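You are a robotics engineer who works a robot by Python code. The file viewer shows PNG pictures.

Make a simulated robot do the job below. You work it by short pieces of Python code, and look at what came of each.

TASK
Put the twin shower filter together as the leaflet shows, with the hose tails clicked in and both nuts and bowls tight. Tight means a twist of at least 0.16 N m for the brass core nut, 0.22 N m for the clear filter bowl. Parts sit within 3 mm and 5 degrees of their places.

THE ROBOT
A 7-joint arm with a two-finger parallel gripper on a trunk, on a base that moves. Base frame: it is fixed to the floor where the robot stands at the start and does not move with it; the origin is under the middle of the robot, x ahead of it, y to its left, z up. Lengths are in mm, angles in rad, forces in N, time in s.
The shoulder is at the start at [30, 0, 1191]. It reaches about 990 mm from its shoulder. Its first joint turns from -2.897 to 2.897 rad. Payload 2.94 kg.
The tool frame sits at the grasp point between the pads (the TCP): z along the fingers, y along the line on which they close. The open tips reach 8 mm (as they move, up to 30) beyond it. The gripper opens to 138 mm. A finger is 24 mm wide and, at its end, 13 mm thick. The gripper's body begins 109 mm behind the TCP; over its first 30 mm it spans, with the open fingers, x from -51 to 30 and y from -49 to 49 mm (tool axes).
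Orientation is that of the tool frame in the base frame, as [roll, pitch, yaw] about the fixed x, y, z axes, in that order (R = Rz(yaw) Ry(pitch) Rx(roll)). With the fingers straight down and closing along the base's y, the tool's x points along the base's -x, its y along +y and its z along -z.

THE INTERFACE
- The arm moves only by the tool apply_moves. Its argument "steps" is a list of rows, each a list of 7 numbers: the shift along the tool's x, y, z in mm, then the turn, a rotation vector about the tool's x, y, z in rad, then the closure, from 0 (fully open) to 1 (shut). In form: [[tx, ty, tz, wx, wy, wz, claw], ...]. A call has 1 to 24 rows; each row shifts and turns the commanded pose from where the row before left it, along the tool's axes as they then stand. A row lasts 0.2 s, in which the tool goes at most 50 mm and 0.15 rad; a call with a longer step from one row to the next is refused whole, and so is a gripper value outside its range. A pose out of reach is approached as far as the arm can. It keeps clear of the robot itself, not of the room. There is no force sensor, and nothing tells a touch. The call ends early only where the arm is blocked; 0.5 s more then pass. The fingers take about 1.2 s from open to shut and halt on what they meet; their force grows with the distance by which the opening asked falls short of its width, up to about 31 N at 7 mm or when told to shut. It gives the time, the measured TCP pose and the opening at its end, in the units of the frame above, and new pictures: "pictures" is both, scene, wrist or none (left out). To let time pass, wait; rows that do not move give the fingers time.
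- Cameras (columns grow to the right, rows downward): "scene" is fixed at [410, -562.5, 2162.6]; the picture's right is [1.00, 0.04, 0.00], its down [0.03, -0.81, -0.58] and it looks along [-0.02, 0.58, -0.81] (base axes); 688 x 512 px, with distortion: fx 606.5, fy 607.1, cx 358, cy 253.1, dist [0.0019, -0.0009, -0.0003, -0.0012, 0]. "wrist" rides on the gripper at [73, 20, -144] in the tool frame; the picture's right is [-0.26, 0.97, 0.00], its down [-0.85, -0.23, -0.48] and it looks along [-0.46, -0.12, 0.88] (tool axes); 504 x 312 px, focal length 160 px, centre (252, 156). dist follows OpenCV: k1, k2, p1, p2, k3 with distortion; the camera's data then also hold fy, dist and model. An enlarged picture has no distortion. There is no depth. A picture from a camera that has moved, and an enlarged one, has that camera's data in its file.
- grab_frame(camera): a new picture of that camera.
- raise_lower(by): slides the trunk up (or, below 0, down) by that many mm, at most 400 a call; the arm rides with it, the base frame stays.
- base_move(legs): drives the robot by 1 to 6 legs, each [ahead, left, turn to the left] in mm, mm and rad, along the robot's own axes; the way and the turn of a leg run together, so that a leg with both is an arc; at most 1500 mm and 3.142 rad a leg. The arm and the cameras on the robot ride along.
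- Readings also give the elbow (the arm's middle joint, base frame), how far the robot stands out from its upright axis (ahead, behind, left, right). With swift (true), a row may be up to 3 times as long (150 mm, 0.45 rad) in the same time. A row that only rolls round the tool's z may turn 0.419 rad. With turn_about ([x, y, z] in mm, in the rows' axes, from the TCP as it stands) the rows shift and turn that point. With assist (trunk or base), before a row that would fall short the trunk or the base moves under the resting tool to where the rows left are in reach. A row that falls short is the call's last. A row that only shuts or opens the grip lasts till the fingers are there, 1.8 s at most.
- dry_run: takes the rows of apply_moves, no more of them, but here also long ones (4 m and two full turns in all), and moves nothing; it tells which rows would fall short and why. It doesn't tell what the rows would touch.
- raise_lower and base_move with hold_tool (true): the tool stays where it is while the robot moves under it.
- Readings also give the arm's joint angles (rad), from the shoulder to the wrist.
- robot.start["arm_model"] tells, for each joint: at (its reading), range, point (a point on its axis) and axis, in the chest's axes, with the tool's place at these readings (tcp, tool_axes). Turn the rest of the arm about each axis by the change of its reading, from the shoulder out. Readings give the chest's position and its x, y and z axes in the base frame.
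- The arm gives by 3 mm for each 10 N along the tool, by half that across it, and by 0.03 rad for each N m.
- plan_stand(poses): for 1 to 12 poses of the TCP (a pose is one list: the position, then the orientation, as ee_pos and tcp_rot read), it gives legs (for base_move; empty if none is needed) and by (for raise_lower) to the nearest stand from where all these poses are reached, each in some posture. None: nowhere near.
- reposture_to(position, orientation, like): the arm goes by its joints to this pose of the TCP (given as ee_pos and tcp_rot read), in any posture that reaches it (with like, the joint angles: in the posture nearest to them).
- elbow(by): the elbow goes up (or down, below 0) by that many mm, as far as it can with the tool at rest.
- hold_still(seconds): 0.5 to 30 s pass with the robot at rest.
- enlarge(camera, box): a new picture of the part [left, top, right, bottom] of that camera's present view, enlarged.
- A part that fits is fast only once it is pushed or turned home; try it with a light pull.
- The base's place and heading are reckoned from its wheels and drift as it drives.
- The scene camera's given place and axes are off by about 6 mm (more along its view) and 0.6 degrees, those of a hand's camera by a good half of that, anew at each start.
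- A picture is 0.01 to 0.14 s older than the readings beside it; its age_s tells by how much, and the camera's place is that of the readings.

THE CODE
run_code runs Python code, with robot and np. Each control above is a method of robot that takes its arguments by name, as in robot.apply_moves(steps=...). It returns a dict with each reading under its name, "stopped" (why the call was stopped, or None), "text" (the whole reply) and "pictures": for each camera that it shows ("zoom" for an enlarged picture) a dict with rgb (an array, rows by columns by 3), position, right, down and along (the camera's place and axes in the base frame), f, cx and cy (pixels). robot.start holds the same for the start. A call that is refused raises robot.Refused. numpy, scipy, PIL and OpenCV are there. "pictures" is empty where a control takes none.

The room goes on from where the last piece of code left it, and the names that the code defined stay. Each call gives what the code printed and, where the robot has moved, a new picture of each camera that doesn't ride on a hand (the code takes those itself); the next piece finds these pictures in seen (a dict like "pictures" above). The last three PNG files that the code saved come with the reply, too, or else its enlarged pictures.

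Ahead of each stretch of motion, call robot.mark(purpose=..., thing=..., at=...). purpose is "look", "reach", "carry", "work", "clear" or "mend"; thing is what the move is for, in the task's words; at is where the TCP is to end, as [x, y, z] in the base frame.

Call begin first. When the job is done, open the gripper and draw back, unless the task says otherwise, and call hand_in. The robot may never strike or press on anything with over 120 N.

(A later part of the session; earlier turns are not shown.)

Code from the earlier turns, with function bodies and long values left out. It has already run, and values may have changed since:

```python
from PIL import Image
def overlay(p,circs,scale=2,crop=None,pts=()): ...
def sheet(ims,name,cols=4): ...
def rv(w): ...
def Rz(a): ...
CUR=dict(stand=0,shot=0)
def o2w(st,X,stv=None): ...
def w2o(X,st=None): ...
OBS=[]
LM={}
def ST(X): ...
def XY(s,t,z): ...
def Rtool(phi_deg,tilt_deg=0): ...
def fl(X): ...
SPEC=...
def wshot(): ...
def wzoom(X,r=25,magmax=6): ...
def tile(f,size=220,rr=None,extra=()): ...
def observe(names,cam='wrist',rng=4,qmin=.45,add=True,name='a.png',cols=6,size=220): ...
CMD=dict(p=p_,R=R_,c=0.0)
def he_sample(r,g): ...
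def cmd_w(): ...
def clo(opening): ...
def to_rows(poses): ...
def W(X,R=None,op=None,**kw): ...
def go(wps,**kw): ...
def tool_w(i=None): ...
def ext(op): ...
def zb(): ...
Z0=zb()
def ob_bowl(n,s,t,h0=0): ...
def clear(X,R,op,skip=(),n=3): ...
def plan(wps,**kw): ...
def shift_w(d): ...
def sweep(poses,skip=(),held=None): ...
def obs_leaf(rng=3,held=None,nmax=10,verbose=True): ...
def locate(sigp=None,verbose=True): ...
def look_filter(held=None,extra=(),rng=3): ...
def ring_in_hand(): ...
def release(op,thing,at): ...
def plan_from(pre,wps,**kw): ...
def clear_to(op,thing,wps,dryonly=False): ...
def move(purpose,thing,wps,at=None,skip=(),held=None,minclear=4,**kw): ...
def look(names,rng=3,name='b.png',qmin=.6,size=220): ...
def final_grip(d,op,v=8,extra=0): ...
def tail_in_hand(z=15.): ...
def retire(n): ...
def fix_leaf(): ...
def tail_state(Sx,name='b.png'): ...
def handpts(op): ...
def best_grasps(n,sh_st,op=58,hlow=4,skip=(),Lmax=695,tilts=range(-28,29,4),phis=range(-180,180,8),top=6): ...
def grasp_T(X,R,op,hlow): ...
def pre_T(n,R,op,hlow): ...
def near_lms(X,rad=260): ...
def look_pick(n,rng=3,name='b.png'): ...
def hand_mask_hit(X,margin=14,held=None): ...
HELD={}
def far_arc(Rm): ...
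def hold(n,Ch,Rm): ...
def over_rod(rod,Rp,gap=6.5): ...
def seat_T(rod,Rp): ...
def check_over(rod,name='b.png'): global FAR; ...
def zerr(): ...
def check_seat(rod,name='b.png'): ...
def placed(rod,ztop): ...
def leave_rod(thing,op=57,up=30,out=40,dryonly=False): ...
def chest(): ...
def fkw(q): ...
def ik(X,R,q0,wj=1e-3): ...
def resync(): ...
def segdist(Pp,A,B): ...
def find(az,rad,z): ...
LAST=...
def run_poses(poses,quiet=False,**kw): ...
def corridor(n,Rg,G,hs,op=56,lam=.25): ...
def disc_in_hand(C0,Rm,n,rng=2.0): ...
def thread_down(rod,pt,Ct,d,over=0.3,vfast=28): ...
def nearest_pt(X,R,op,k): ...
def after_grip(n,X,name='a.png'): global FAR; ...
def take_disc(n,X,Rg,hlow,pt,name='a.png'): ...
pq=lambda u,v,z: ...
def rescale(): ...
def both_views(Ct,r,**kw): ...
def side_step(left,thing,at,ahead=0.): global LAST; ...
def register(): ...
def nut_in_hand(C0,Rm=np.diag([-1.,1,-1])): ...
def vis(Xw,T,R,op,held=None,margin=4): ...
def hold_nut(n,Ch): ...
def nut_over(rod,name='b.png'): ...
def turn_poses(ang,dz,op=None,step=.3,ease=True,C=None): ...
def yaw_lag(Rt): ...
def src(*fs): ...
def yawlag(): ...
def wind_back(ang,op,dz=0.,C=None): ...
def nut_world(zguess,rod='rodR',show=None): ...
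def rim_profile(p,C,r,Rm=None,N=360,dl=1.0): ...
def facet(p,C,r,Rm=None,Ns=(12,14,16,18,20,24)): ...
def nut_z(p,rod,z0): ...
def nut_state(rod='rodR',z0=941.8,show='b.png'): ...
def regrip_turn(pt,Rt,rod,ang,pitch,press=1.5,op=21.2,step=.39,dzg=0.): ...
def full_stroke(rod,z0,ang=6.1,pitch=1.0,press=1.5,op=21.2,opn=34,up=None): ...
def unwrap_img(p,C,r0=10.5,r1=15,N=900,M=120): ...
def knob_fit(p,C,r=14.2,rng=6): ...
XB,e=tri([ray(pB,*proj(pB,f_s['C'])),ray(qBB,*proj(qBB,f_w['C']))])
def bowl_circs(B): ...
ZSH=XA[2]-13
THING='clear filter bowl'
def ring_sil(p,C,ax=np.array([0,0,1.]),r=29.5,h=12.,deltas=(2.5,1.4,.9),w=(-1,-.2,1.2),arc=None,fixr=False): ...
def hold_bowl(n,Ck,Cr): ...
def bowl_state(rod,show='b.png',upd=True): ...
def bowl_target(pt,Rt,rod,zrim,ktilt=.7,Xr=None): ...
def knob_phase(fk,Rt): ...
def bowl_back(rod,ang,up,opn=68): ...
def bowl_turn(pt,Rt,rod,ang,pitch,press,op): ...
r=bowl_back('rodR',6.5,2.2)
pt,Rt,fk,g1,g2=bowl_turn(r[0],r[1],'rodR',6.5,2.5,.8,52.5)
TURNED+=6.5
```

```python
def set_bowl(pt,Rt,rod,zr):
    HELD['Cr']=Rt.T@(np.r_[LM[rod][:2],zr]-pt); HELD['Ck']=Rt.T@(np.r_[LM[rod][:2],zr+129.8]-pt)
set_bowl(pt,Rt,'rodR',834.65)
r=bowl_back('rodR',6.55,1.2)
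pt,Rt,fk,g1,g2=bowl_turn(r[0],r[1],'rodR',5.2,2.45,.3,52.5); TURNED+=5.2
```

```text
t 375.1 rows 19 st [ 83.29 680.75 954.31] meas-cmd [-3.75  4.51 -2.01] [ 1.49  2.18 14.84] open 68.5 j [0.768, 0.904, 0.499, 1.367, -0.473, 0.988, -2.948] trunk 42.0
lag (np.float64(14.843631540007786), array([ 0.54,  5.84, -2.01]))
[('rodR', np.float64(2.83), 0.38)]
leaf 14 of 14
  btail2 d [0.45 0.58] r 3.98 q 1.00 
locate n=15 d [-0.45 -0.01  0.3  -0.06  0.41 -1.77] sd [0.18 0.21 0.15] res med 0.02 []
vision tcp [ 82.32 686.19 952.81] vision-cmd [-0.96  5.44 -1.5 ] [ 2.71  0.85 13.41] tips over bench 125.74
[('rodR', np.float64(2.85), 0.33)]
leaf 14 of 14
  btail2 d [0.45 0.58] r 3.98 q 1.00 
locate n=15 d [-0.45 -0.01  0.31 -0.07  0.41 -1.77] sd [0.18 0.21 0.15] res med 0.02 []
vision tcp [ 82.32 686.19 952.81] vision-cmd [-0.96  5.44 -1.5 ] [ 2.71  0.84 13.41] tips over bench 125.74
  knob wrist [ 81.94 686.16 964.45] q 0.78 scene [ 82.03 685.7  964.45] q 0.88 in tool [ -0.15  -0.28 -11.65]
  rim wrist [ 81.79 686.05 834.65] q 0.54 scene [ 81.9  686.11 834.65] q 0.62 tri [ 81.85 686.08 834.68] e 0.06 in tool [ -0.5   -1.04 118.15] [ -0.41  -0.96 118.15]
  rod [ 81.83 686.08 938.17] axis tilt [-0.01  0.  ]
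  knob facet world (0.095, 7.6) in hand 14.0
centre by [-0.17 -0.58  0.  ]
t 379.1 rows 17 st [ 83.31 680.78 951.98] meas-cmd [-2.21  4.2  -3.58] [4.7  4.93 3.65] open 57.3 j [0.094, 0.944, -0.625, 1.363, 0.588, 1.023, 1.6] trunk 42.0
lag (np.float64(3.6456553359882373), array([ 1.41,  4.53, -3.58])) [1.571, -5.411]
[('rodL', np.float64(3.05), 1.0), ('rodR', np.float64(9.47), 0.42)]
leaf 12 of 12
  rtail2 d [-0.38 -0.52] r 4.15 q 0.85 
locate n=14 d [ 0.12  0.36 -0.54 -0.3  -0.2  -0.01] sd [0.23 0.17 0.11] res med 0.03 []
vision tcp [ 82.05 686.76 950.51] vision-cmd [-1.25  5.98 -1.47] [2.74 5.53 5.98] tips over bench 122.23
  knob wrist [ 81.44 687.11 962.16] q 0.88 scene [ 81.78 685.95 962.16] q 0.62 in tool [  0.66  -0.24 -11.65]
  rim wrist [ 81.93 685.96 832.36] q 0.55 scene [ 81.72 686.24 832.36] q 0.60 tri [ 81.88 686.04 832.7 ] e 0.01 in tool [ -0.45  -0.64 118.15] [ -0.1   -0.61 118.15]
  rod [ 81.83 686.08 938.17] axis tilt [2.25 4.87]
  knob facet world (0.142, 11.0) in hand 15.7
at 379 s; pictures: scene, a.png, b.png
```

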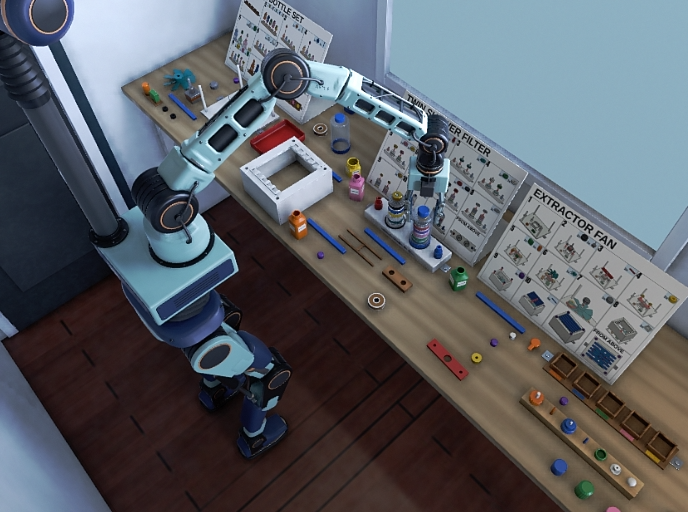

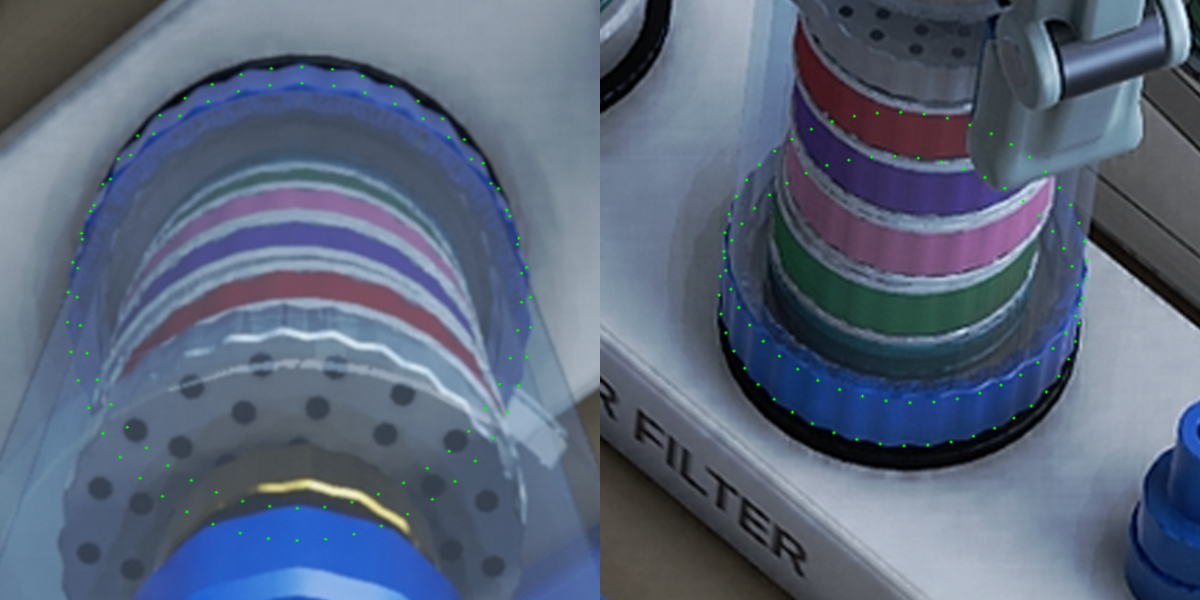

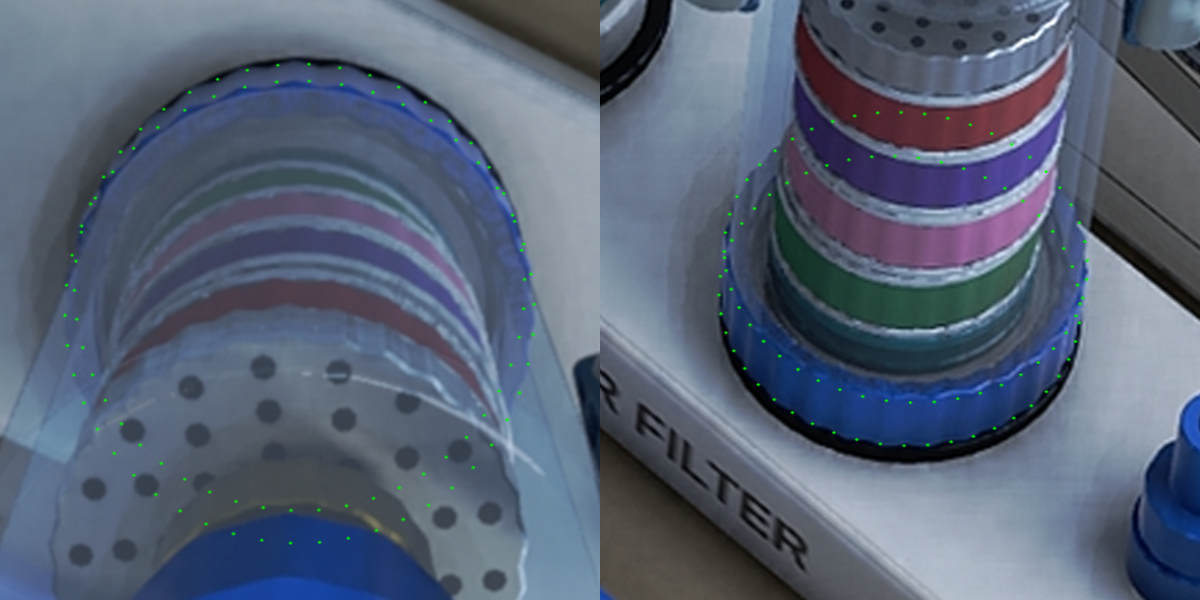

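```python
set_bowl(pt,Rt,'rodR',832.68)
run_poses(turn_poses(1.35,-0.5,step=.23)); TURNED+=1.35; print('lag',yawlag(),LAST["joints allow a turn about the tool's z of"])
pt,Rt,fk,g1,g2=bowl_state('rodR'); knob_phase(fk,Rt)
```

```text
t 380.9 rows 7 st [ 82.95 680.08 951.48] meas-cmd [-2.28  3.06 -0.88] [ 2.12  0.55 24.66] open 56.8 j [-0.042, 1.045, -0.885, 1.368, 0.834, 1.119, 2.803] trunk 42.0
lag (np.float64(24.65747290735461), array([ 0.55,  3.78, -0.88])) [0.349, -6.283]
[('rodR', np.float64(8.51), 0.68)]
leaf 14 of 14
  btail2 d [ 1.12 -0.49] r 4.02 q 1.00 
locate n=15 d [-0.42  0.96  0.59  1.14 -0.26 -0.41] sd [0.19 0.19 0.18] res med 0.03 []
vision tcp [ 81.78 685.31 950.7 ] vision-cmd [-1.17  5.22 -0.78] [-2.08  2.03 23.95] tips over bench 122.38
  knob wrist [ 82.32 686.2  962.67] q 0.77 scene [ 82.37 685.13 962.67] q 0.53 in tool [  1.02  -0.01 -11.97]
  rim wrist [ 81.81 685.98 832.87] q 0.51 scene [ 82.3  685.69 832.87] q 0.64 tri [ 81.88 685.96 832.38] e 0.19 in tool [  0.76  -1.12 117.83] [  0.82  -0.56 117.83]
  rod [ 81.83 686.08 938.17] axis tilt [-4.43  4.46]
  knob facet world (0.107, 21.8) in hand 12.8
at 381 s; pictures: scene, b.png
```

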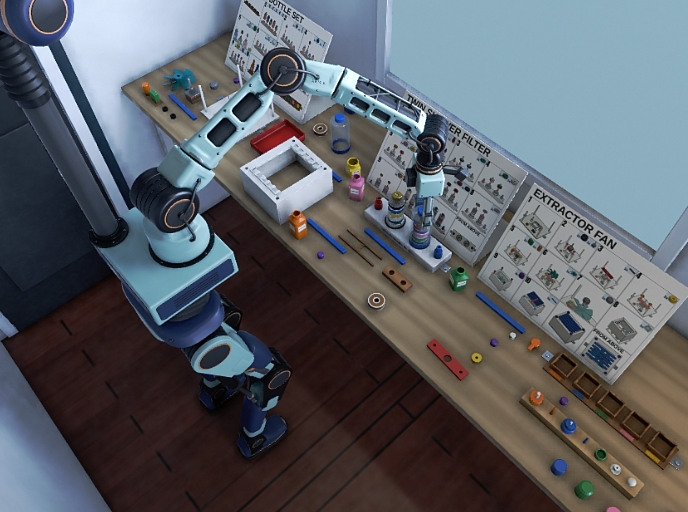

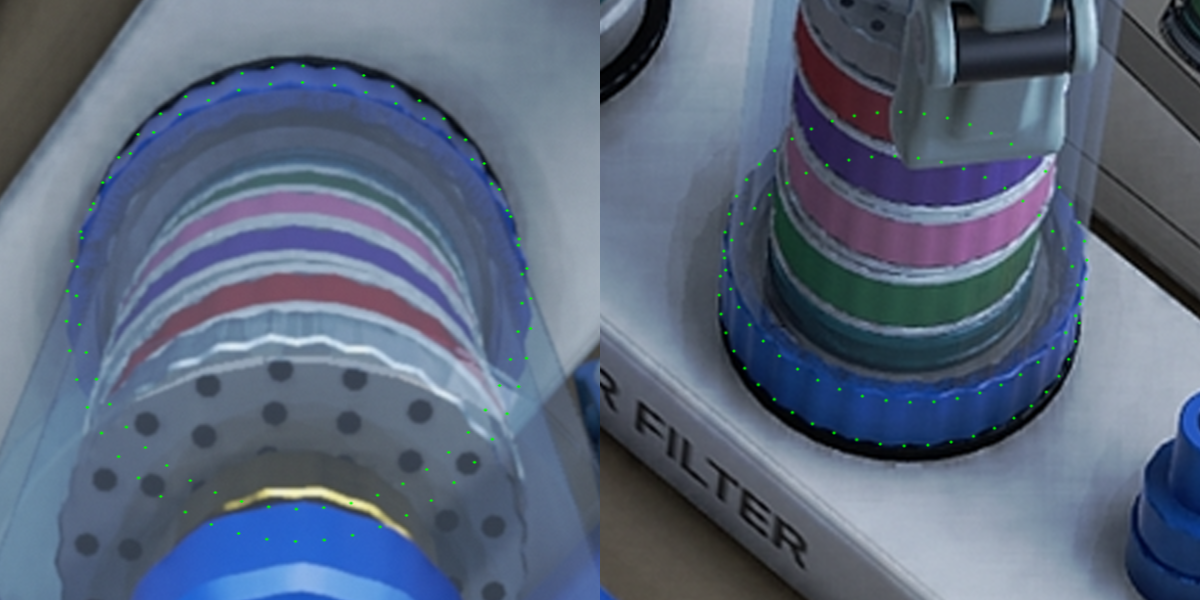

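```python
s_,t_,_=ST(LM['rodR']); ob_bowl('bowlR',s_,t_,832.4-Z0+1); ZSEAT=832.4
p0,R0=cmd_w(); robot.mark(purpose='clear',thing=THING,at=fl(w2o(p0+[0,0,55])))
run_poses([(CMD['p'],CMD['R'],clo(70))]); print('lag',yawlag())
set_bowl(pt,Rt,'rodR',832.4); pt,Rt,fk,g1,g2=bowl_state('rodR'); knob_phase(fk,Rt); HELD.clear()
print('phi',np.degrees(np.arctan2(-R0[1,0],-R0[0,0])))
Rg=Rtool(30); Tg=np.r_[XB[:2],ZSH-29+ext(57)]; off=XY(-3,2.5,-2)
wps=[W(p0+[0,0,58],Rtool(-158),op=72,b=14),W(XY(-150,715,1005),Rtool(-60),op=76,b=100),W(Tg-off+[0,0,72],Rtool(20),b=25),W(Tg-off+[0,0,34],Rg)]
ps=plan(wps); print(len(ps),sweep(ps),sweep(ps,skip=('bowlR','bowlB','stackR','nutR','rodR')))
print(robot.dry_run(steps=to_rows(ps[::-1][::2][::-1]))['text'])
print([np.round(ST(o2w(CUR['stand'],x[0]))).tolist() for x in ps])
```

```text
t 381.4 rows 1 st [ 82.95 680.08 951.48] meas-cmd [-2.35  3.27 -0.78] [1.97 1.52 9.66] open 70.4 j [-0.042, 1.047, -0.888, 1.367, 0.836, 1.121, 2.817] trunk 42.0
lag (np.float64(9.656386972942075), array([ 0.65,  3.98, -0.78]))
[('rodR', np.float64(9.18), 0.25)]
leaf 14 of 14
  btail2 d [ 0.54 -0.61] r 4.02 q 1.00 
locate n=15 d [ 0.1   0.49 -0.14  1.22  0.61  0.73] sd [0.19 0.19 0.18] res med 0.03 []
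vision tcp [ 81.63 685.45 950.88] vision-cmd [-1.31  5.37 -0.6 ] [-0.7   1.62  7.93] tips over bench 124.07
  knob wrist [ 82.92 686.94 962.38] q 0.95 scene [ 82.09 685.39 962.38] q 0.53 in tool [  1.96   0.2  -11.5 ]
  rim wrist [ 81.76 685.98 832.58] q 0.49 scene [ 81.99 686.03 832.58] q 0.64 tri [ 81.87 686.02 832.58] e 0.11 in tool [  0.53  -0.92 118.3 ] [  0.71  -0.77 118.3 ]
  rod [ 81.83 686.08 938.17] axis tilt [-0.42 -1.36]
  knob facet world (0.143, 21.4) in hand 13.4
phi -172.4223343345802
28 [('bowlR', (0.5, 0)), ('stackR', (9.6, 0)), ('bowlB', (11.6, 27)), ('nutR', (17.2, 0))] [('stackL', (29.6, 0)), ('nutL', (35.3, 0)), ('rodL', (43.3, 0)), ('leaf', (49.2, 17))]
every row is in reach
[[83.0, 680.0, 961.0], [83.0, 680.0, 978.0], [82.0, 680.0, 1002.0], [57.0, 684.0, 1009.0], [36.0, 687.0, 1009.0], [18.0, 690.0, 1008.0], [1.0, 692.0, 1008.0], [-14.0, 695.0, 1008.0], [-30.0, 697.0, 1007.0], [-45.0, 699.0, 1007.0], [-60.0, 702.0, 1007.0], [-76.0, 704.0, 1006.0], [-93.0, 707.0, 1006.0], [-112.0, 711.0, 1005.0], [-136.0, 716.0, 1004.0], [-168.0, 724.0, 1003.0], [-191.0, 731.0, 1002.0], [-209.0, 736.0, 1000.0], [-226.0, 742.0, 999.0], [-242.0, 747.0, 998.0], [-258.0, 752.0, 997.0], [-274.0, 758.0, 996.0], [-291.0, 764.0, 994.0], [-310.0, 770.0, 993.0], [-333.0, 778.0, 990.0], [-347.0, 783.0, 974.0], [-348.0, 784.0, 961.0], [-348.0, 784.0, 952.0]]
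at 381 s; pictures: scene, b.png
```

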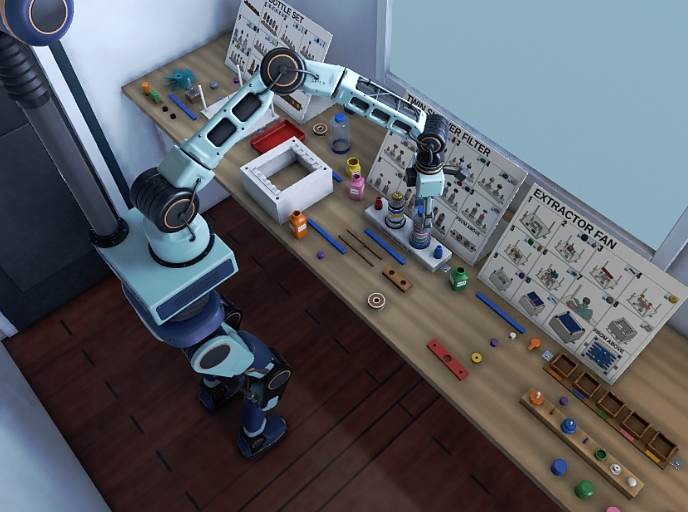

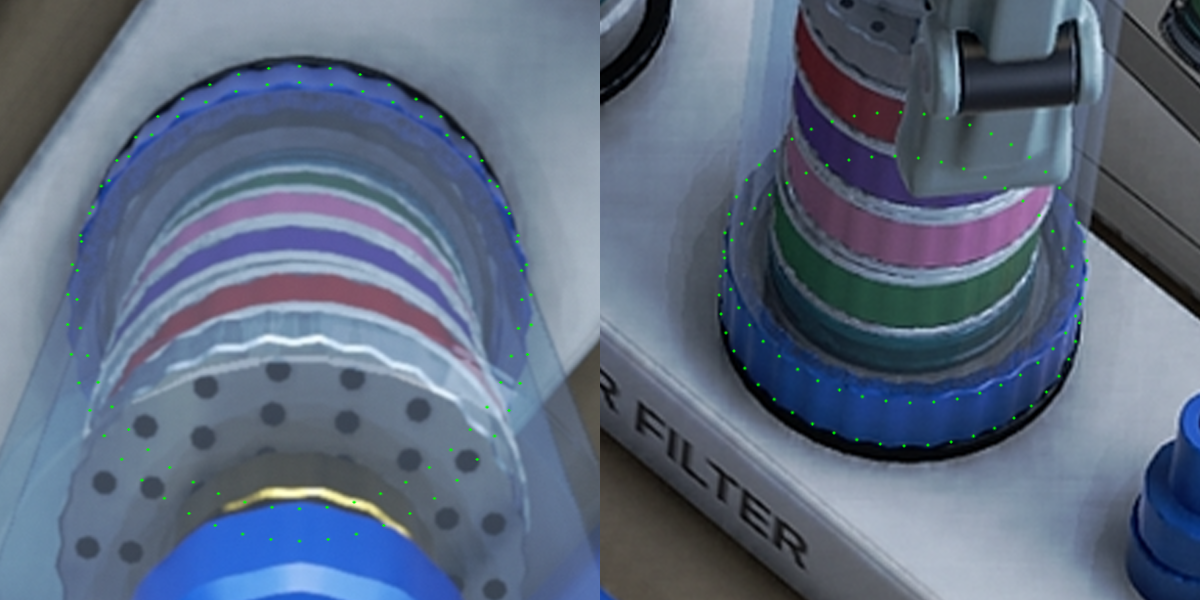

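```python
robot.mark(purpose='reach',thing=THING,at=fl(w2o(Tg)))
run_poses(ps)
SPEC.pop('rodR',None)
wshot(); he_sample(LAST,CUR['w'])
o=observe(['bowlB','brownB','rtail2','ynut2'],rng=6,qmin=.6,name='a.png'); r_=obs_leaf(4,None,nmax=10,verbose=False); print(len(r_))
pt,Rt=locate()
qk=wzoom(XB,34); f_w=knob_fit(qk,XB,13.65,rng=3); print('knob',ST(f_w['C']),f_w['r'],f_w['q'],'map',ST(XB))
qr=wzoom(np.r_[XB[:2],zb()+6],36); g1=ring_sil(qr,np.r_[XB[:2],zb()],r=29.77,fixr=True); print('rim',ST(g1['C']),g1['q'])
Image.fromarray(overlay(qk,[f_w,(f_w['C']-[0,0,17],28.5)],2)).save('b.png')
```

```text
t 387.9 rows 4 st [-348.14  783.58  952.13] meas-cmd [-1.72  1.14 -0.23] [-0.01  1.16  5.9 ] open 75.5 j [-0.337, 1.005, -0.162, 1.054, 0.157, 1.093, 0.422] trunk 42.0
  bowlB d [-0.1  -2.02] r 13.75 q 0.74 
  brownB d [-0.38 -1.8 ] r 19.27 q 1.00 
  rtail2 d [-3.25 -0.91] r 3.87 q 0.97 
10
locate n=13 d [ 1.2   0.86  1.51 -0.91 -0.76 -0.66] sd [0.21 0.21 0.21] res med 0.05 [('bowlB', 0.72)]
vision tcp [-350.05  785.46  952.46] vision-cmd [-1.91  1.87  0.34] [0.44 2.32 6.38] tips over bench 126.39
knob [-350.39  786.05  929.31] 13.89694513475018 0.725 map [-351.14  786.08  929.31]
rim [-350.68  786.47  799.5 ] 0.63125
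at 388 s; pictures: scene, a.png, b.png
```

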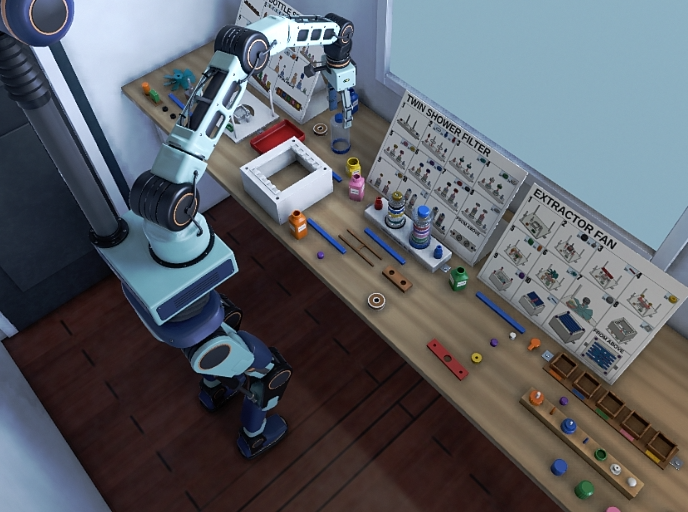

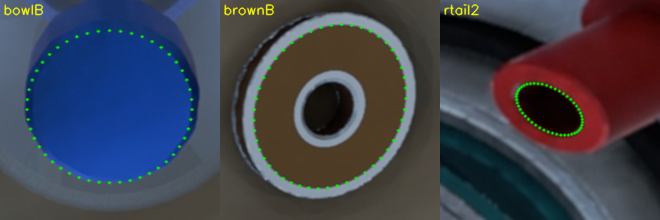

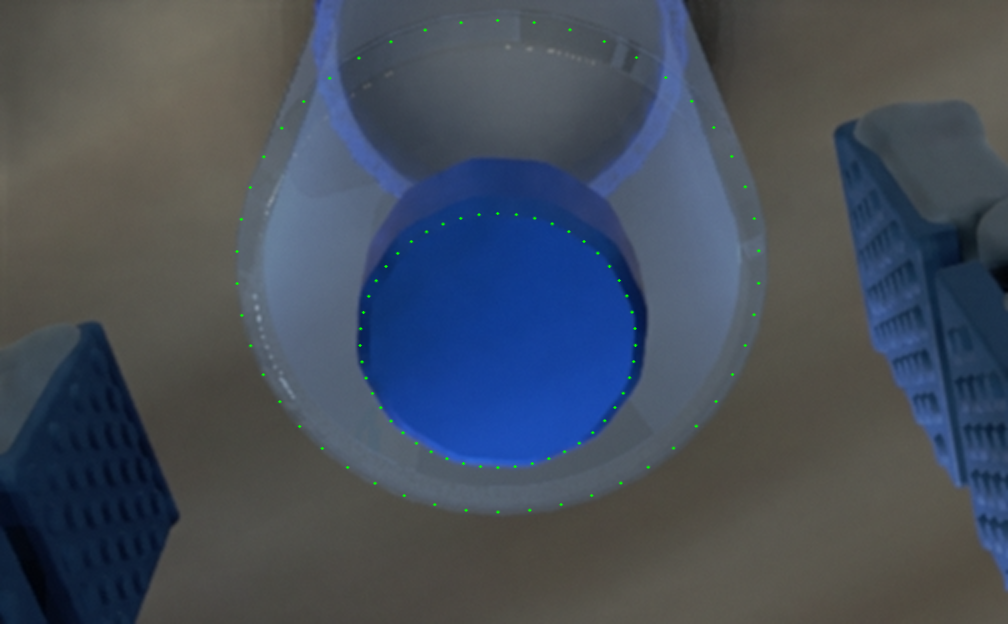

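```python
XB=np.r_[(f_w['C'][:2]+g1['C'][:2])/2,XB[2]]; LM['bowlB']=XB.copy(); OBS[:]=[o_ for o_ in OBS if o_['n']!='bowlB']
Tg=np.r_[XB[:2],ZSH-29+ext(57)]; Tg[:2]-=(Rt@np.array([-.3,-.5,15]))[:2]; d=Tg-pt; print(ST(d))
move('reach',THING,[W(cmd_w()[0]+d,op=68,v=16)],skip=('bowlB',))
def look_B():
    wshot(); he_sample(LAST,CUR['w']); observe([k for k in ['brownB','rtail2'] if not hand_mask_hit(LM[k],8,None)],rng=4,qmin=.7,name=None); obs_leaf(4,None,nmax=10,verbose=False); pt,Rt=locate()
    qk=wzoom(XB,22); fk=knob_fit(qk,XB,13.65,rng=2.5); qr=wzoom(np.r_[XB[:2],zb()+6],36); g1=ring_sil(qr,np.r_[XB[:2],zb()],r=29.77,fixr=True)
    Ck=Rt.T@(fk['C']-pt); Cr=Rt.T@(g1['C']-pt); print('knob',ST(fk['C']),fk['q'],Ck,'rim',ST(g1['C']),g1['q'],Cr); return pt,Rt,Ck,Cr,fk,g1
pt,Rt,Ck,Cr,fk,g1=look_B()
Cm=Ck+(Cr-Ck)*(15-Ck[2])/(Cr[2]-Ck[2]); dd=Rt@np.r_[Cm[:2]-[-.2,-.55],0]; print(ST(dd))
if np.linalg.norm(dd)<2.5:
    run_poses([(shift_w(dd),CMD['R'],clo(51.5))])
    pt,Rt,Ck,Cr,fk,g1=look_B()
sheet([tile(fk,500),tile(g1,500,extra=[(g1['C']+[0,0,12],29.77)])],'b.png',2)
```

```text
[ -1.01   0.63 -36.34]
reach 3 [('cream', (54.9, 2)), ('brownB', (78.6, 2)), ('window', (101.3, 2)), ('leaf', (101.5, 2))]
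t 388.9 rows 3 st [-349.15  784.21  915.79] meas-cmd [-3.39 -0.89 -0.89] [-0.01  1.16  5.9 ] open 67.5 j [-0.339, 1.063, -0.155, 1.058, 0.161, 1.033, 0.424] trunk 42.0
  brownB d [ 0.23 -1.05] r 19.43 q 1.00 
  rtail2 d [ 2.01 -0.76] r 3.93 q 0.97 
locate n=11 d [ 0.45  1.   -0.78  0.63  0.27 -1.47] sd [0.2  0.22 0.19] res med 0.05 []
vision tcp [-352.96  785.29  915.32] vision-cmd [-3.81  1.07 -0.47] [-0.31  2.43  5.38] tips over bench 88.13
knob [-351.26  785.31  929.31] 0.7333333333333333 [ -0.44  -1.61 -14.  ] rim [-350.66  786.36  799.5 ] 0.81875 [ -1.73  -2.22 115.82]
[ 1.29  0.2  -0.  ]
t 389.7 rows 1 st [-347.86  784.42  915.79] meas-cmd [-4.18  0.79 -1.29] [4.08 5.98 6.89] open 57.7 j [-0.333, 1.061, -0.154, 1.059, 0.162, 1.031, 0.421] trunk 42.0
  brownB d [-0.36 -0.72] r 19.38 q 1.00 
  rtail2 d [-1.27 -0.66] r 3.90 q 0.97 
locate n=11 d [ 0.74  0.43  0.19 -0.74 -0.08  0.09] sd [0.2  0.22 0.19] res med 0.04 []
vision tcp [-351.48  785.62  915.52] vision-cmd [-3.62  1.2  -0.27] [1.52 5.04 5.75] tips over bench 87.27
knob [-351.22  785.84  929.31] 0.7083333333333334 [ -0.29  -0.12 -13.8 ] rim [-350.14  786.62  799.5 ] 0.8125 [ -1.29  -1.65 116.01]
at 390 s; pictures: scene, b.png
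```

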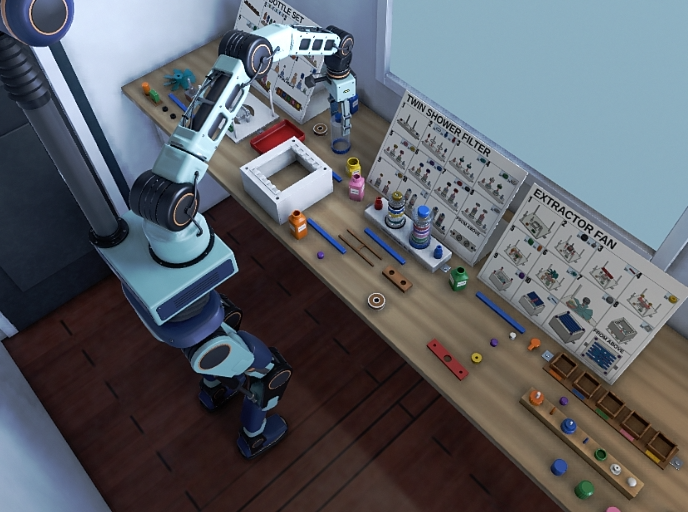

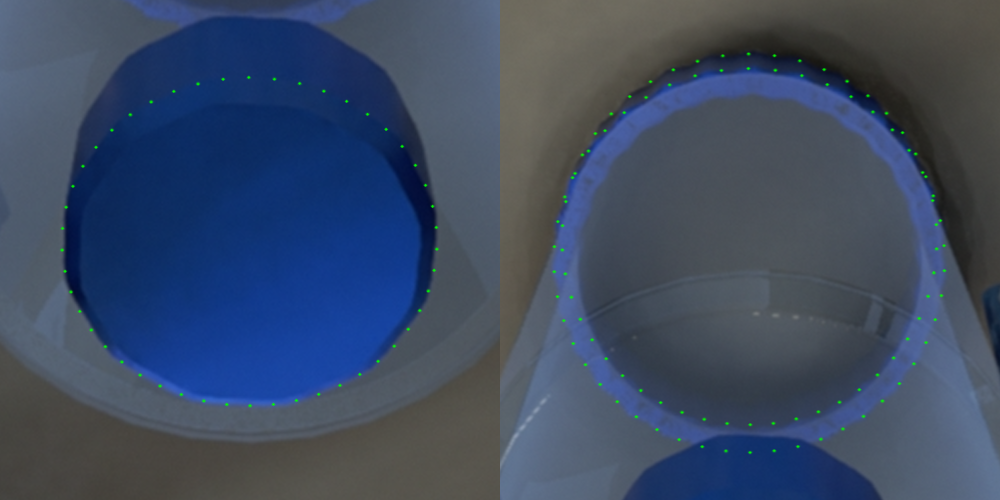

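```python
hold_bowl('bowlB',[-1.0,-.4,-13.8],[-1.29,-1.5,116.0]); SPEC.pop('bowlB',None); SPEC.pop('bowlA',None)
p0,R0=cmd_w(); Rp=rv(XY(-.002,-.003,0))@Rtool(200); off=XY(-.8,4.3,-1.3)
T=np.r_[LM['rodL'][:2],929]-Rtool(200)@HELD['Cr']-off
wps=[W(np.r_[p0[:2],T[2]+20],Rtool(72),b=80),W(T+[0,0,34],Rtool(193),b=14),W(T,Rp,v=14)]
ps=plan(wps); print(len(ps),sweep(ps,held=(57,HELD['pts'])),sweep(ps[:-3],held=(57,HELD['pts'])))
print(robot.dry_run(steps=to_rows(ps[::-1][::2][::-1]))['text'])
low=(ps[-1][0]-[0,0,92],ps[-1][1],CMD['c']); tp=[(low[0],low[1]@Rz(a),CMD['c']) for a in np.linspace(.6,6.6,11)]
tx=robot.dry_run(steps=to_rows(ps[::-1][::4][::-1]+[low]+tp))['text']; print(tx)
print([np.round(ST(o2w(CUR['stand'],x[0]))).tolist() for x in ps])
if tx.startswith('every') and sweep(ps[:-3],held=(57,HELD['pts']))[0][1][0]>18:
    move('carry',THING,wps,at=T-[0,0,95],held=(57,HELD['pts']))
    pt,Rt,fk,g1,g2=bowl_state('rodL')
```

```text
25 [('stackL', (6.2, 24)), ('nutL', (8.0, 24)), ('rodL', (15.1, 24)), ('bowlR', (33.3, 23))] [('nutL', (23.7, 20)), ('rodL', (26.3, 20)), ('stackL', (38.1, 19)), ('bowlR', (43.4, 21))]
every row is in reach
every row is in reach
[[-348.0, 784.0, 926.0], [-348.0, 784.0, 946.0], [-348.0, 784.0, 969.0], [-348.0, 784.0, 993.0], [-345.0, 784.0, 1013.0], [-338.0, 781.0, 1034.0], [-319.0, 776.0, 1055.0], [-298.0, 770.0, 1065.0], [-277.0, 763.0, 1069.0], [-256.0, 757.0, 1070.0], [-236.0, 751.0, 1071.0], [-217.0, 745.0, 1072.0], [-199.0, 740.0, 1072.0], [-181.0, 734.0, 1073.0], [-163.0, 729.0, 1074.0], [-145.0, 724.0, 1075.0], [-126.0, 718.0, 1075.0], [-107.0, 712.0, 1076.0], [-86.0, 706.0, 1077.0], [-63.0, 699.0, 1078.0], [-37.0, 691.0, 1079.0], [-17.0, 685.0, 1079.0], [-10.0, 683.0, 1070.0], [-10.0, 683.0, 1056.0], [-10.0, 683.0, 1046.0]]
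carry 25 [('stackL', (6.2, 24)), ('nutL', (8.0, 24)), ('rodL', (15.1, 24)), ('bowlR', (33.3, 23))]
t 395.7 rows 1 st [  -9.51  682.91 1046.3 ] meas-cmd [-2.99  3.32 -2.8 ] [5.37 0.43 6.85] open 57.7 j [0.578, 0.656, 0.391, 1.475, -0.269, 1.065, -2.85] trunk 42.0
[('rodL', np.float64(3.0), 0.95), ('rodR', np.float64(9.5), 0.67)]
leaf 14 of 14
  btail2 d [ 1.49 -0.1 ] r 3.96 q 1.00 
locate n=16 d [-0.83  0.67 -0.77  0.46 -0.21 -0.69] sd [0.25 0.23 0.15] res med 0.03 []
vision tcp [ -10.87  687.77 1045.08] vision-cmd [-1.36  4.86 -1.22] [1.24 2.84 3.49] tips over bench 216.83
  knob wrist [ -11.86  686.76 1058.88] q 0.70 scene [ -11.56  687.51 1058.88] q 0.65 in tool [ -1.34  -0.47 -13.8 ]
  rim wrist [-12.78 687.2  929.08] q 0.63 scene [-13.21 688.29 929.08] q 0.72 tri [-12.52 687.48 930.33] e 0.03 in tool [ -1.25  -1.55 116.  ] [ -0.44  -2.39 115.99]
  rod [-12.21 686.67 938.18] axis tilt [ 8.47 -0.77]
at 396 s; pictures: scene, b.png
```

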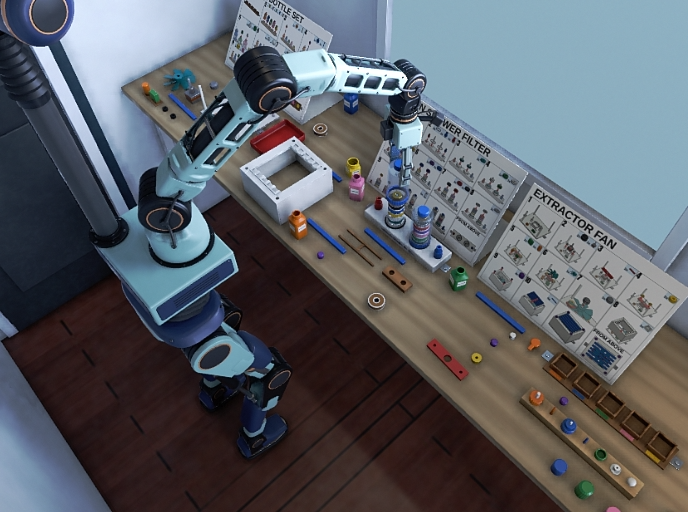

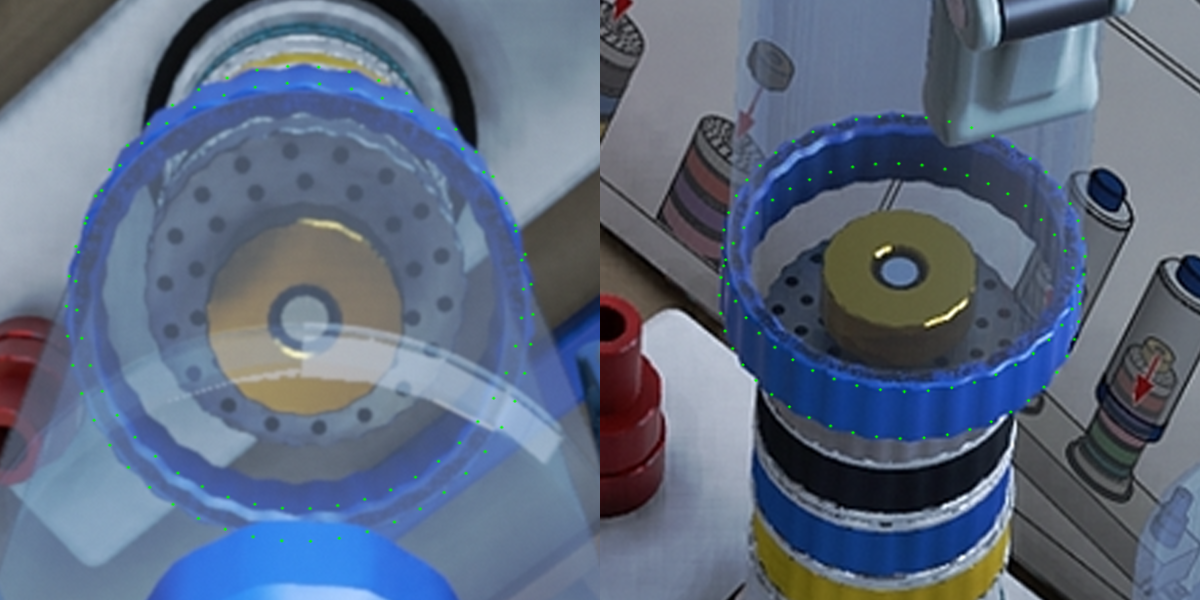

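```python
X=XY(-12.52,687.48,930.33); HELD['Cr']=Rt.T@(X-pt); HELD['Ck']=np.array([-0.85,-.35,HELD['Cr'][2]-129.8]); print(HELD['Cr'],HELD['Ck'])
T1,R1=bowl_target(pt,Rt,'rodL',926); T2,R2=bowl_target(pt,Rt,'rodL',846)
move('carry',THING,[W(T1,R1,v=6,b=2),W(T2,R2,v=22)],at=T2-[0,0,10],held=(57,HELD['pts']),skip=('stackL','bossL','nutL','rodL'))
pt,Rt,fk,g1,g2=bowl_state('rodL')
```

```text
[ -0.89  -1.43 114.75] [ -0.85  -0.35 -15.05]
carry 6 [('bowlR', (17.7, 5)), ('plate', (18.3, 5)), ('stackR', (29.2, 5)), ('rsock', (30.0, 5))]
t 397.3 rows 6 st [ -9.81 682.3  961.98] meas-cmd [-2.99  3.79 -0.18] [10.25  3.02  6.85] open 57.7 j [0.559, 0.77, 0.358, 1.536, -0.319, 0.894, -2.812] trunk 42.0
[('rodR', np.float64(3.62), 0.27)]
leaf 13 of 13
  btail2 d [ 0.99 -1.21] r 4.00 q 1.00 
locate n=14 d [ 0.05  1.76  0.6   0.48 -0.09 -0.28] sd [0.2  0.24 0.14] res med 0.03 []
vision tcp [-11.4  686.32 962.57] vision-cmd [-1.59  4.02  0.59] [3.75 7.51 3.42] tips over bench 134.32
  knob wrist [-11.99 685.87 977.62] q 0.72 scene [-11.06 685.7  977.62] q 0.72 in tool [ -0.65  -0.34 -15.05]
  rim wrist [-12.98 686.12 847.82] q 0.49 scene [-12.89 686.18 847.82] q 0.63 tri [-12.93 686.15 847.84] e 0.05 in tool [ -0.89  -1.43 114.75] [ -0.8   -1.37 114.75]
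  rod [-12.21 686.67 938.18] axis tilt [ 6.91 -3.26]
at 397 s; pictures: scene, b.png
```

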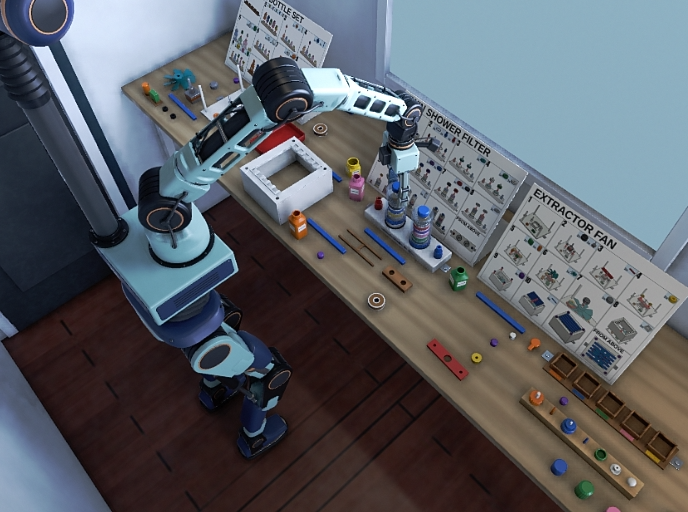

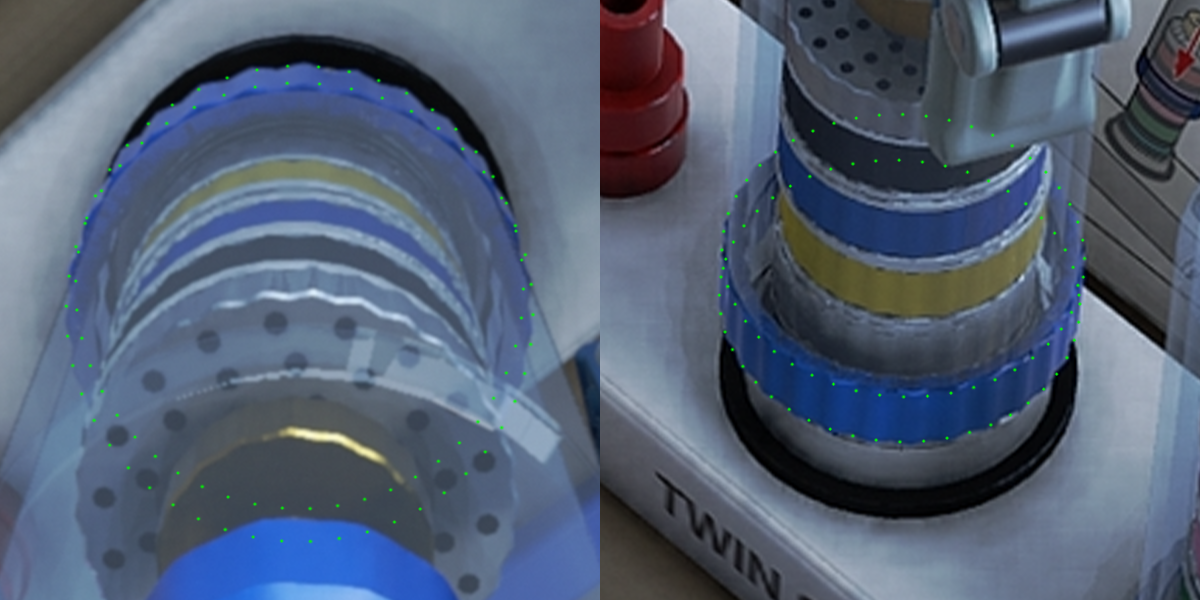

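```python
T1,R1=bowl_target(pt,Rt,'rodL',843.5,ktilt=.5); T2=T1-[0,0,6.6]
go([W(T1,R1,v=4,b=1.5),W(T2,R1,v=3.5)])
pt,Rt,fk,g1,g2=bowl_state('rodL'); print('lag',yawlag()); knob_phase(fk,Rt)
```

```text
t 398.1 rows 3 st [ -9.44 683.05 951.06] meas-cmd [-3.2   2.9   3.24] [4.17 3.86 5.84] open 57.7 j [0.55, 0.789, 0.351, 1.527, -0.328, 0.887, -2.805] trunk 42.0
[('rodR', np.float64(3.01), 0.33)]
leaf 13 of 13
  btail2 d [0.79 0.13] r 4.00 q 1.00 
locate n=14 d [-0.73  0.44 -0.15 -0.06 -0.36  0.14] sd [0.2  0.23 0.14] res med 0.02 []
vision tcp [-11.39 687.31 954.9 ] vision-cmd [-1.95  4.26  3.84] [1.09 5.26 4.19] tips over bench 126.65
  knob wrist [-12.08 686.97 969.95] q 0.73 scene [-11.3  686.32 969.95] q 0.64 in tool [ -0.62  -0.37 -15.05]
  rim wrist [-12.21 686.62 840.15] q 0.51 scene [-12.01 686.52 840.15] q 0.64 tri [-12.18 686.62 839.96] e 0.07 in tool [ -0.84  -1.33 114.75] [ -0.84  -1.11 114.75]
  rod [-12.21 686.67 938.18] axis tilt [1.2  1.01]
lag (np.float64(5.8411799935981925), array([-0.21,  4.31,  3.24]))
  knob facet world (0.099, 15.2) in hand 25.0
at 398 s; pictures: scene, b.png
```

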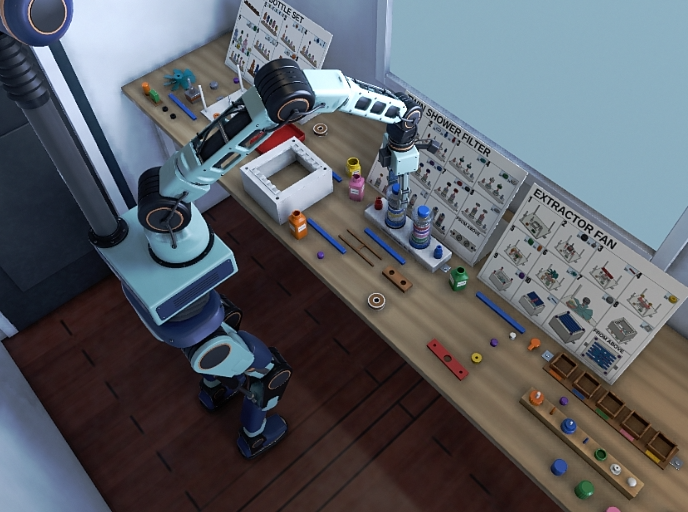

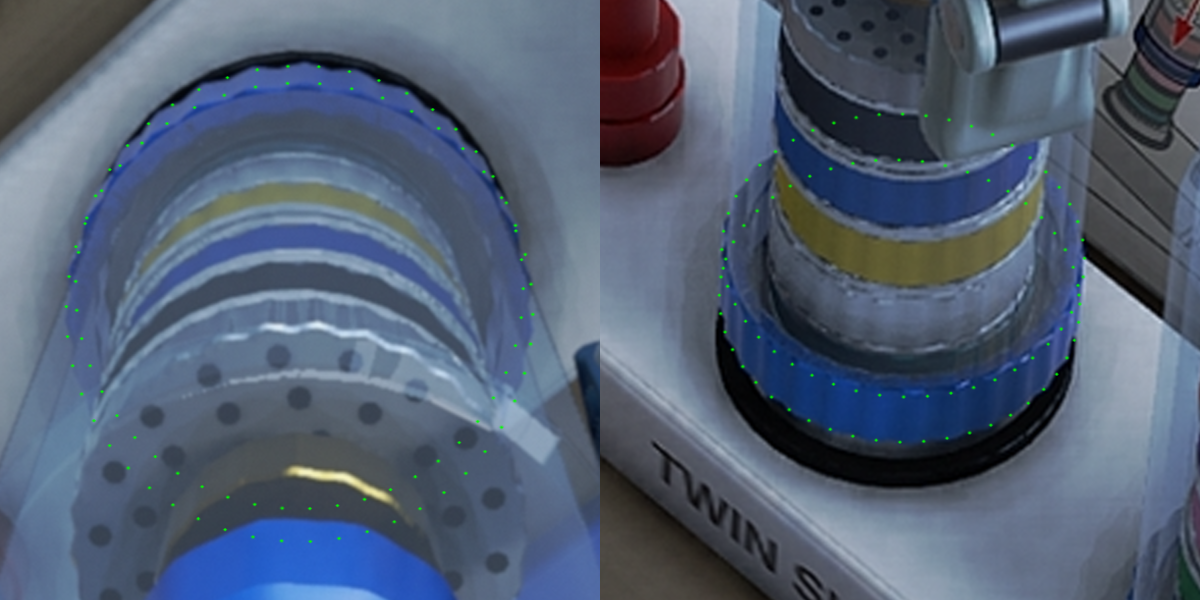

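```python
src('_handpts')
HELD['Cr']=np.array([-.84,-1.25,114.9]); HELD['Ck']=np.array([-.65,-.4,-14.9]); HELD['Ch']=np.array([-.7,-.6,15.])
for op in (58,66,68):
    print(op,min(clear(pt,Rt@Rz(a),op,skip=('stackL','bossL','nutL','rodL'),n=1)[0][1] for a in np.linspace(0,6.28,37)))
robot.mark(purpose='work',thing=THING,at=fl(CMD['p']-[0,0,2]))
run_poses(turn_poses(6.6,-1.7,step=.34)); TURNED=6.6; print('lag',yawlag(),LAST["joints allow a turn about the tool's z of"])
pt,Rt,fk,g1,g2=bowl_state('rodL'); knob_phase(fk,Rt)
```

```text
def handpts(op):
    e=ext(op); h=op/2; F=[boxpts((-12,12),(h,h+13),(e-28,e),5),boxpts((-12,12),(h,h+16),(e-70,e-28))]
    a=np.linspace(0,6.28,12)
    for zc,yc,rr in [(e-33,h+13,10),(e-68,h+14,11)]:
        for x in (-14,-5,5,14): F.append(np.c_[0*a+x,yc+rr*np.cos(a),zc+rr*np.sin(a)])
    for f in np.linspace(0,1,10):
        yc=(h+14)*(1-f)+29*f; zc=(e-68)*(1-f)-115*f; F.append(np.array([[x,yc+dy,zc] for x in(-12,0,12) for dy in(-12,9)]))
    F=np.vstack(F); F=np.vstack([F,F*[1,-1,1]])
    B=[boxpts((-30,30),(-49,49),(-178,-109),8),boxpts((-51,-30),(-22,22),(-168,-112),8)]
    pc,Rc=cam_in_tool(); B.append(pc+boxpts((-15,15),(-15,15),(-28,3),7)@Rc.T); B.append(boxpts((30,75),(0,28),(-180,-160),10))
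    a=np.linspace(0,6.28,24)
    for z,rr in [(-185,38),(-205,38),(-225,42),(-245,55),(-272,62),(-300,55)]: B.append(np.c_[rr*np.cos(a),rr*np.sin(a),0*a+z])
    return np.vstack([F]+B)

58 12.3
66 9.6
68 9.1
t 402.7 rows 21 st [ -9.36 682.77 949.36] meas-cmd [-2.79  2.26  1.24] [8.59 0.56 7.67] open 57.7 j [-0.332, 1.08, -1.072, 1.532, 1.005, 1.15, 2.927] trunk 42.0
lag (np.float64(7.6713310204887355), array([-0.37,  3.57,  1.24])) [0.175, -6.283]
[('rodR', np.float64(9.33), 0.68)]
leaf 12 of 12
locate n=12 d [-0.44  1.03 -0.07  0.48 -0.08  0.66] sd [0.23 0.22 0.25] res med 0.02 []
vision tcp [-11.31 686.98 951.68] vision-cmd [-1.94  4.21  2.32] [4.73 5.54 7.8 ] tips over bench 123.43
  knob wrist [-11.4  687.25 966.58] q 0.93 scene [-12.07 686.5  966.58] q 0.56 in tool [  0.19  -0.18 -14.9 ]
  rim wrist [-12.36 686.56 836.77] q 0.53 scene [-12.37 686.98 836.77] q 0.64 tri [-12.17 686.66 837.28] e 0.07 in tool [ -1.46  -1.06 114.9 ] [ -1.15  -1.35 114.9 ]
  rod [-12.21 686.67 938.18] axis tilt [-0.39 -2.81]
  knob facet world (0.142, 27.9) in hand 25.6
at 403 s; pictures: scene, b.png
```

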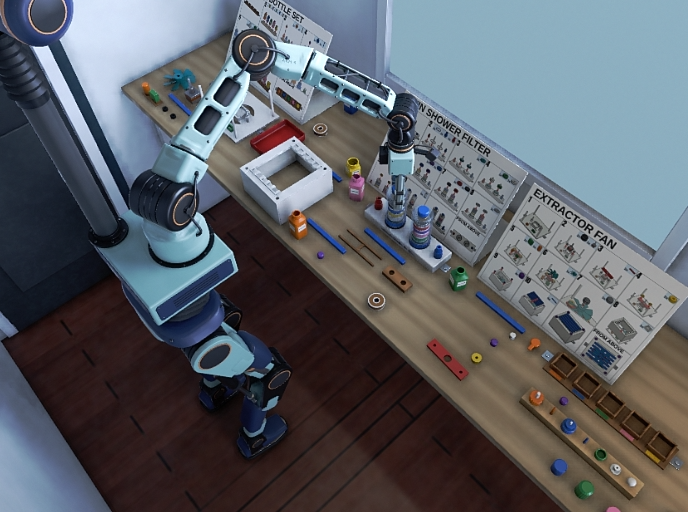

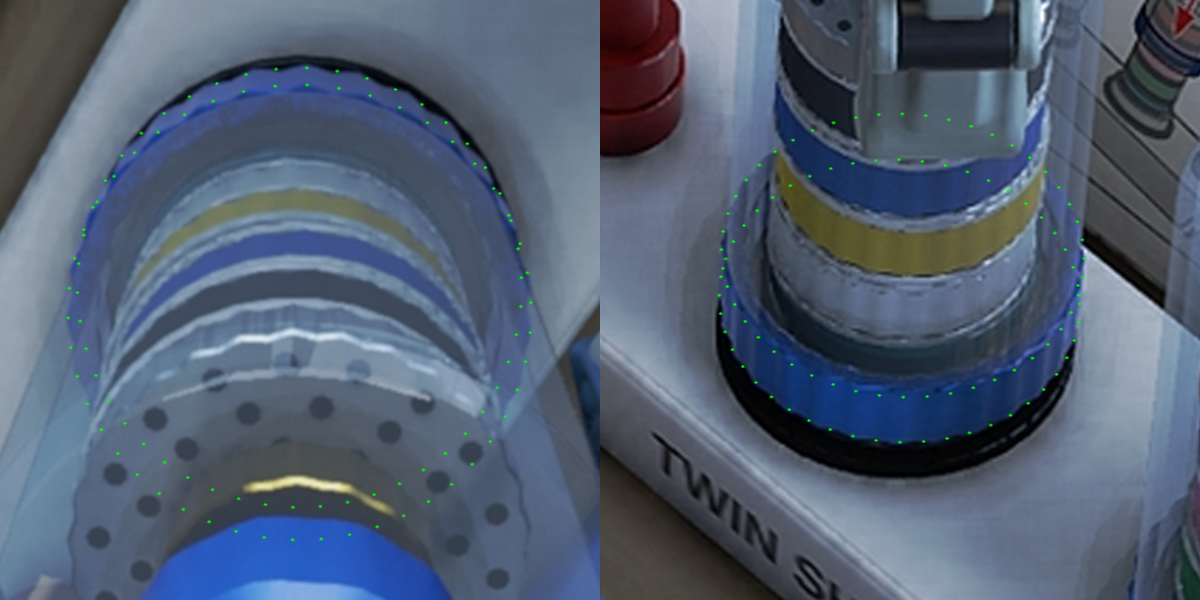

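```python
set_bowl(pt,Rt,'rodL',837.28)
r=bowl_back('rodL',6.6,4.0,opn=66.5)
pt,Rt,fk,g1,g2=bowl_turn(r[0],r[1],'rodL',6.6,2.45,.4,52.5); TURNED+=6.6
```

```text
t 407.1 rows 19 st [ -9.44 683.05 953.36] meas-cmd [-1.29  3.25 -2.76] [ 1.68 -3.54  8.85] open 66.0 j [0.534, 0.785, 0.326, 1.534, -0.319, 0.871, -2.815] trunk 42.0
lag (np.float64(8.84680296034087), array([ 1.39,  3.21, -2.76]))
[('rodL', np.float64(3.19), 0.57), ('rodR', np.float64(3.18), 0.23)]
leaf 13 of 13
  btail2 d [ 0.02 -0.06] r 3.98 q 1.00 
locate n=14 d [ 0.02  0.48  0.63  0.11 -0.3  -1.07] sd [0.2  0.23 0.14] res med 0.02 []
vision tcp [ -9.11 687.46 952.  ] vision-cmd [ 0.33  4.42 -1.36] [ 2.84 -3.09  9.11] tips over bench 124.63
[('rodL', np.float64(3.37), 0.6), ('rodR', np.float64(8.54), 0.37)]
leaf 13 of 13
  btail2 d [ 0.02 -0.06] r 3.99 q 1.00 
locate n=14 d [ 0.02  0.47  0.63  0.12 -0.3  -1.08] sd [0.2  0.23 0.14] res med 0.02 []
vision tcp [ -9.11 687.46 952.  ] vision-cmd [ 0.33  4.42 -1.36] [ 2.84 -3.09  9.1 ] tips over bench 124.63
  knob wrist [-12.29 687.12 967.08] q 0.79 scene [-11.93 686.09 967.08] q 0.72 in tool [ -1.57  -2.53 -15.12]
  rim wrist [-12.2  686.58 837.28] q 0.44 scene [-11.96 686.63 837.28] q 0.64 tri [-12.1  686.62 837.24] e 0.12 in tool [ -2.54  -4.11 114.66] [ -2.4   -3.91 114.67]
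  rod [-12.21 686.67 938.18] axis tilt [ 0. -0.]
  knob facet world (0.123, 27.4) in hand 6.9
centre by [-2.95 -1.25  0.  ]
t 411.7 rows 21 st [-12.64 681.71 950.39] meas-cmd [-1.58  3.87 -0.89] [ 6.71 -1.54  7.67] open 57.7 j [-0.339, 1.075, -1.068, 1.545, 1.004, 1.14, 2.927] trunk 42.0
lag (np.float64(7.669864367165375), array([ 1.62,  3.85, -0.89])) [0.175, -6.283]
[('rodR', np.float64(2.82), 0.75)]
leaf 13 of 13
locate n=13 d [-0.04  1.05  0.02  0.26 -0.2   0.52] sd [0.22 0.24 0.23] res med 0.03 []
vision tcp [-11.99 686.25 949.78] vision-cmd [ 0.65  4.53 -0.61] [6.66 3.71 6.33] tips over bench 121.53
  knob wrist [-11.9  686.65 964.86] q 0.77 scene [-11.33 686.77 964.86] q 0.55 in tool [  0.45  -0.14 -15.08]
  rim wrist [-12.31 686.64 835.06] q 0.52 scene [-12.02 686.51 835.06] q 0.64 tri [-12.27 686.65 834.79] e 0.11 in tool [ -0.67  -1.07 114.72] [ -0.57  -0.77 114.72]
  rod [-12.21 686.67 938.18] axis tilt [ 5.32 -8.3 ]
  knob facet world (0.089, 11.5) in hand 9.3
at 412 s; pictures: scene, a.png, b.png
```

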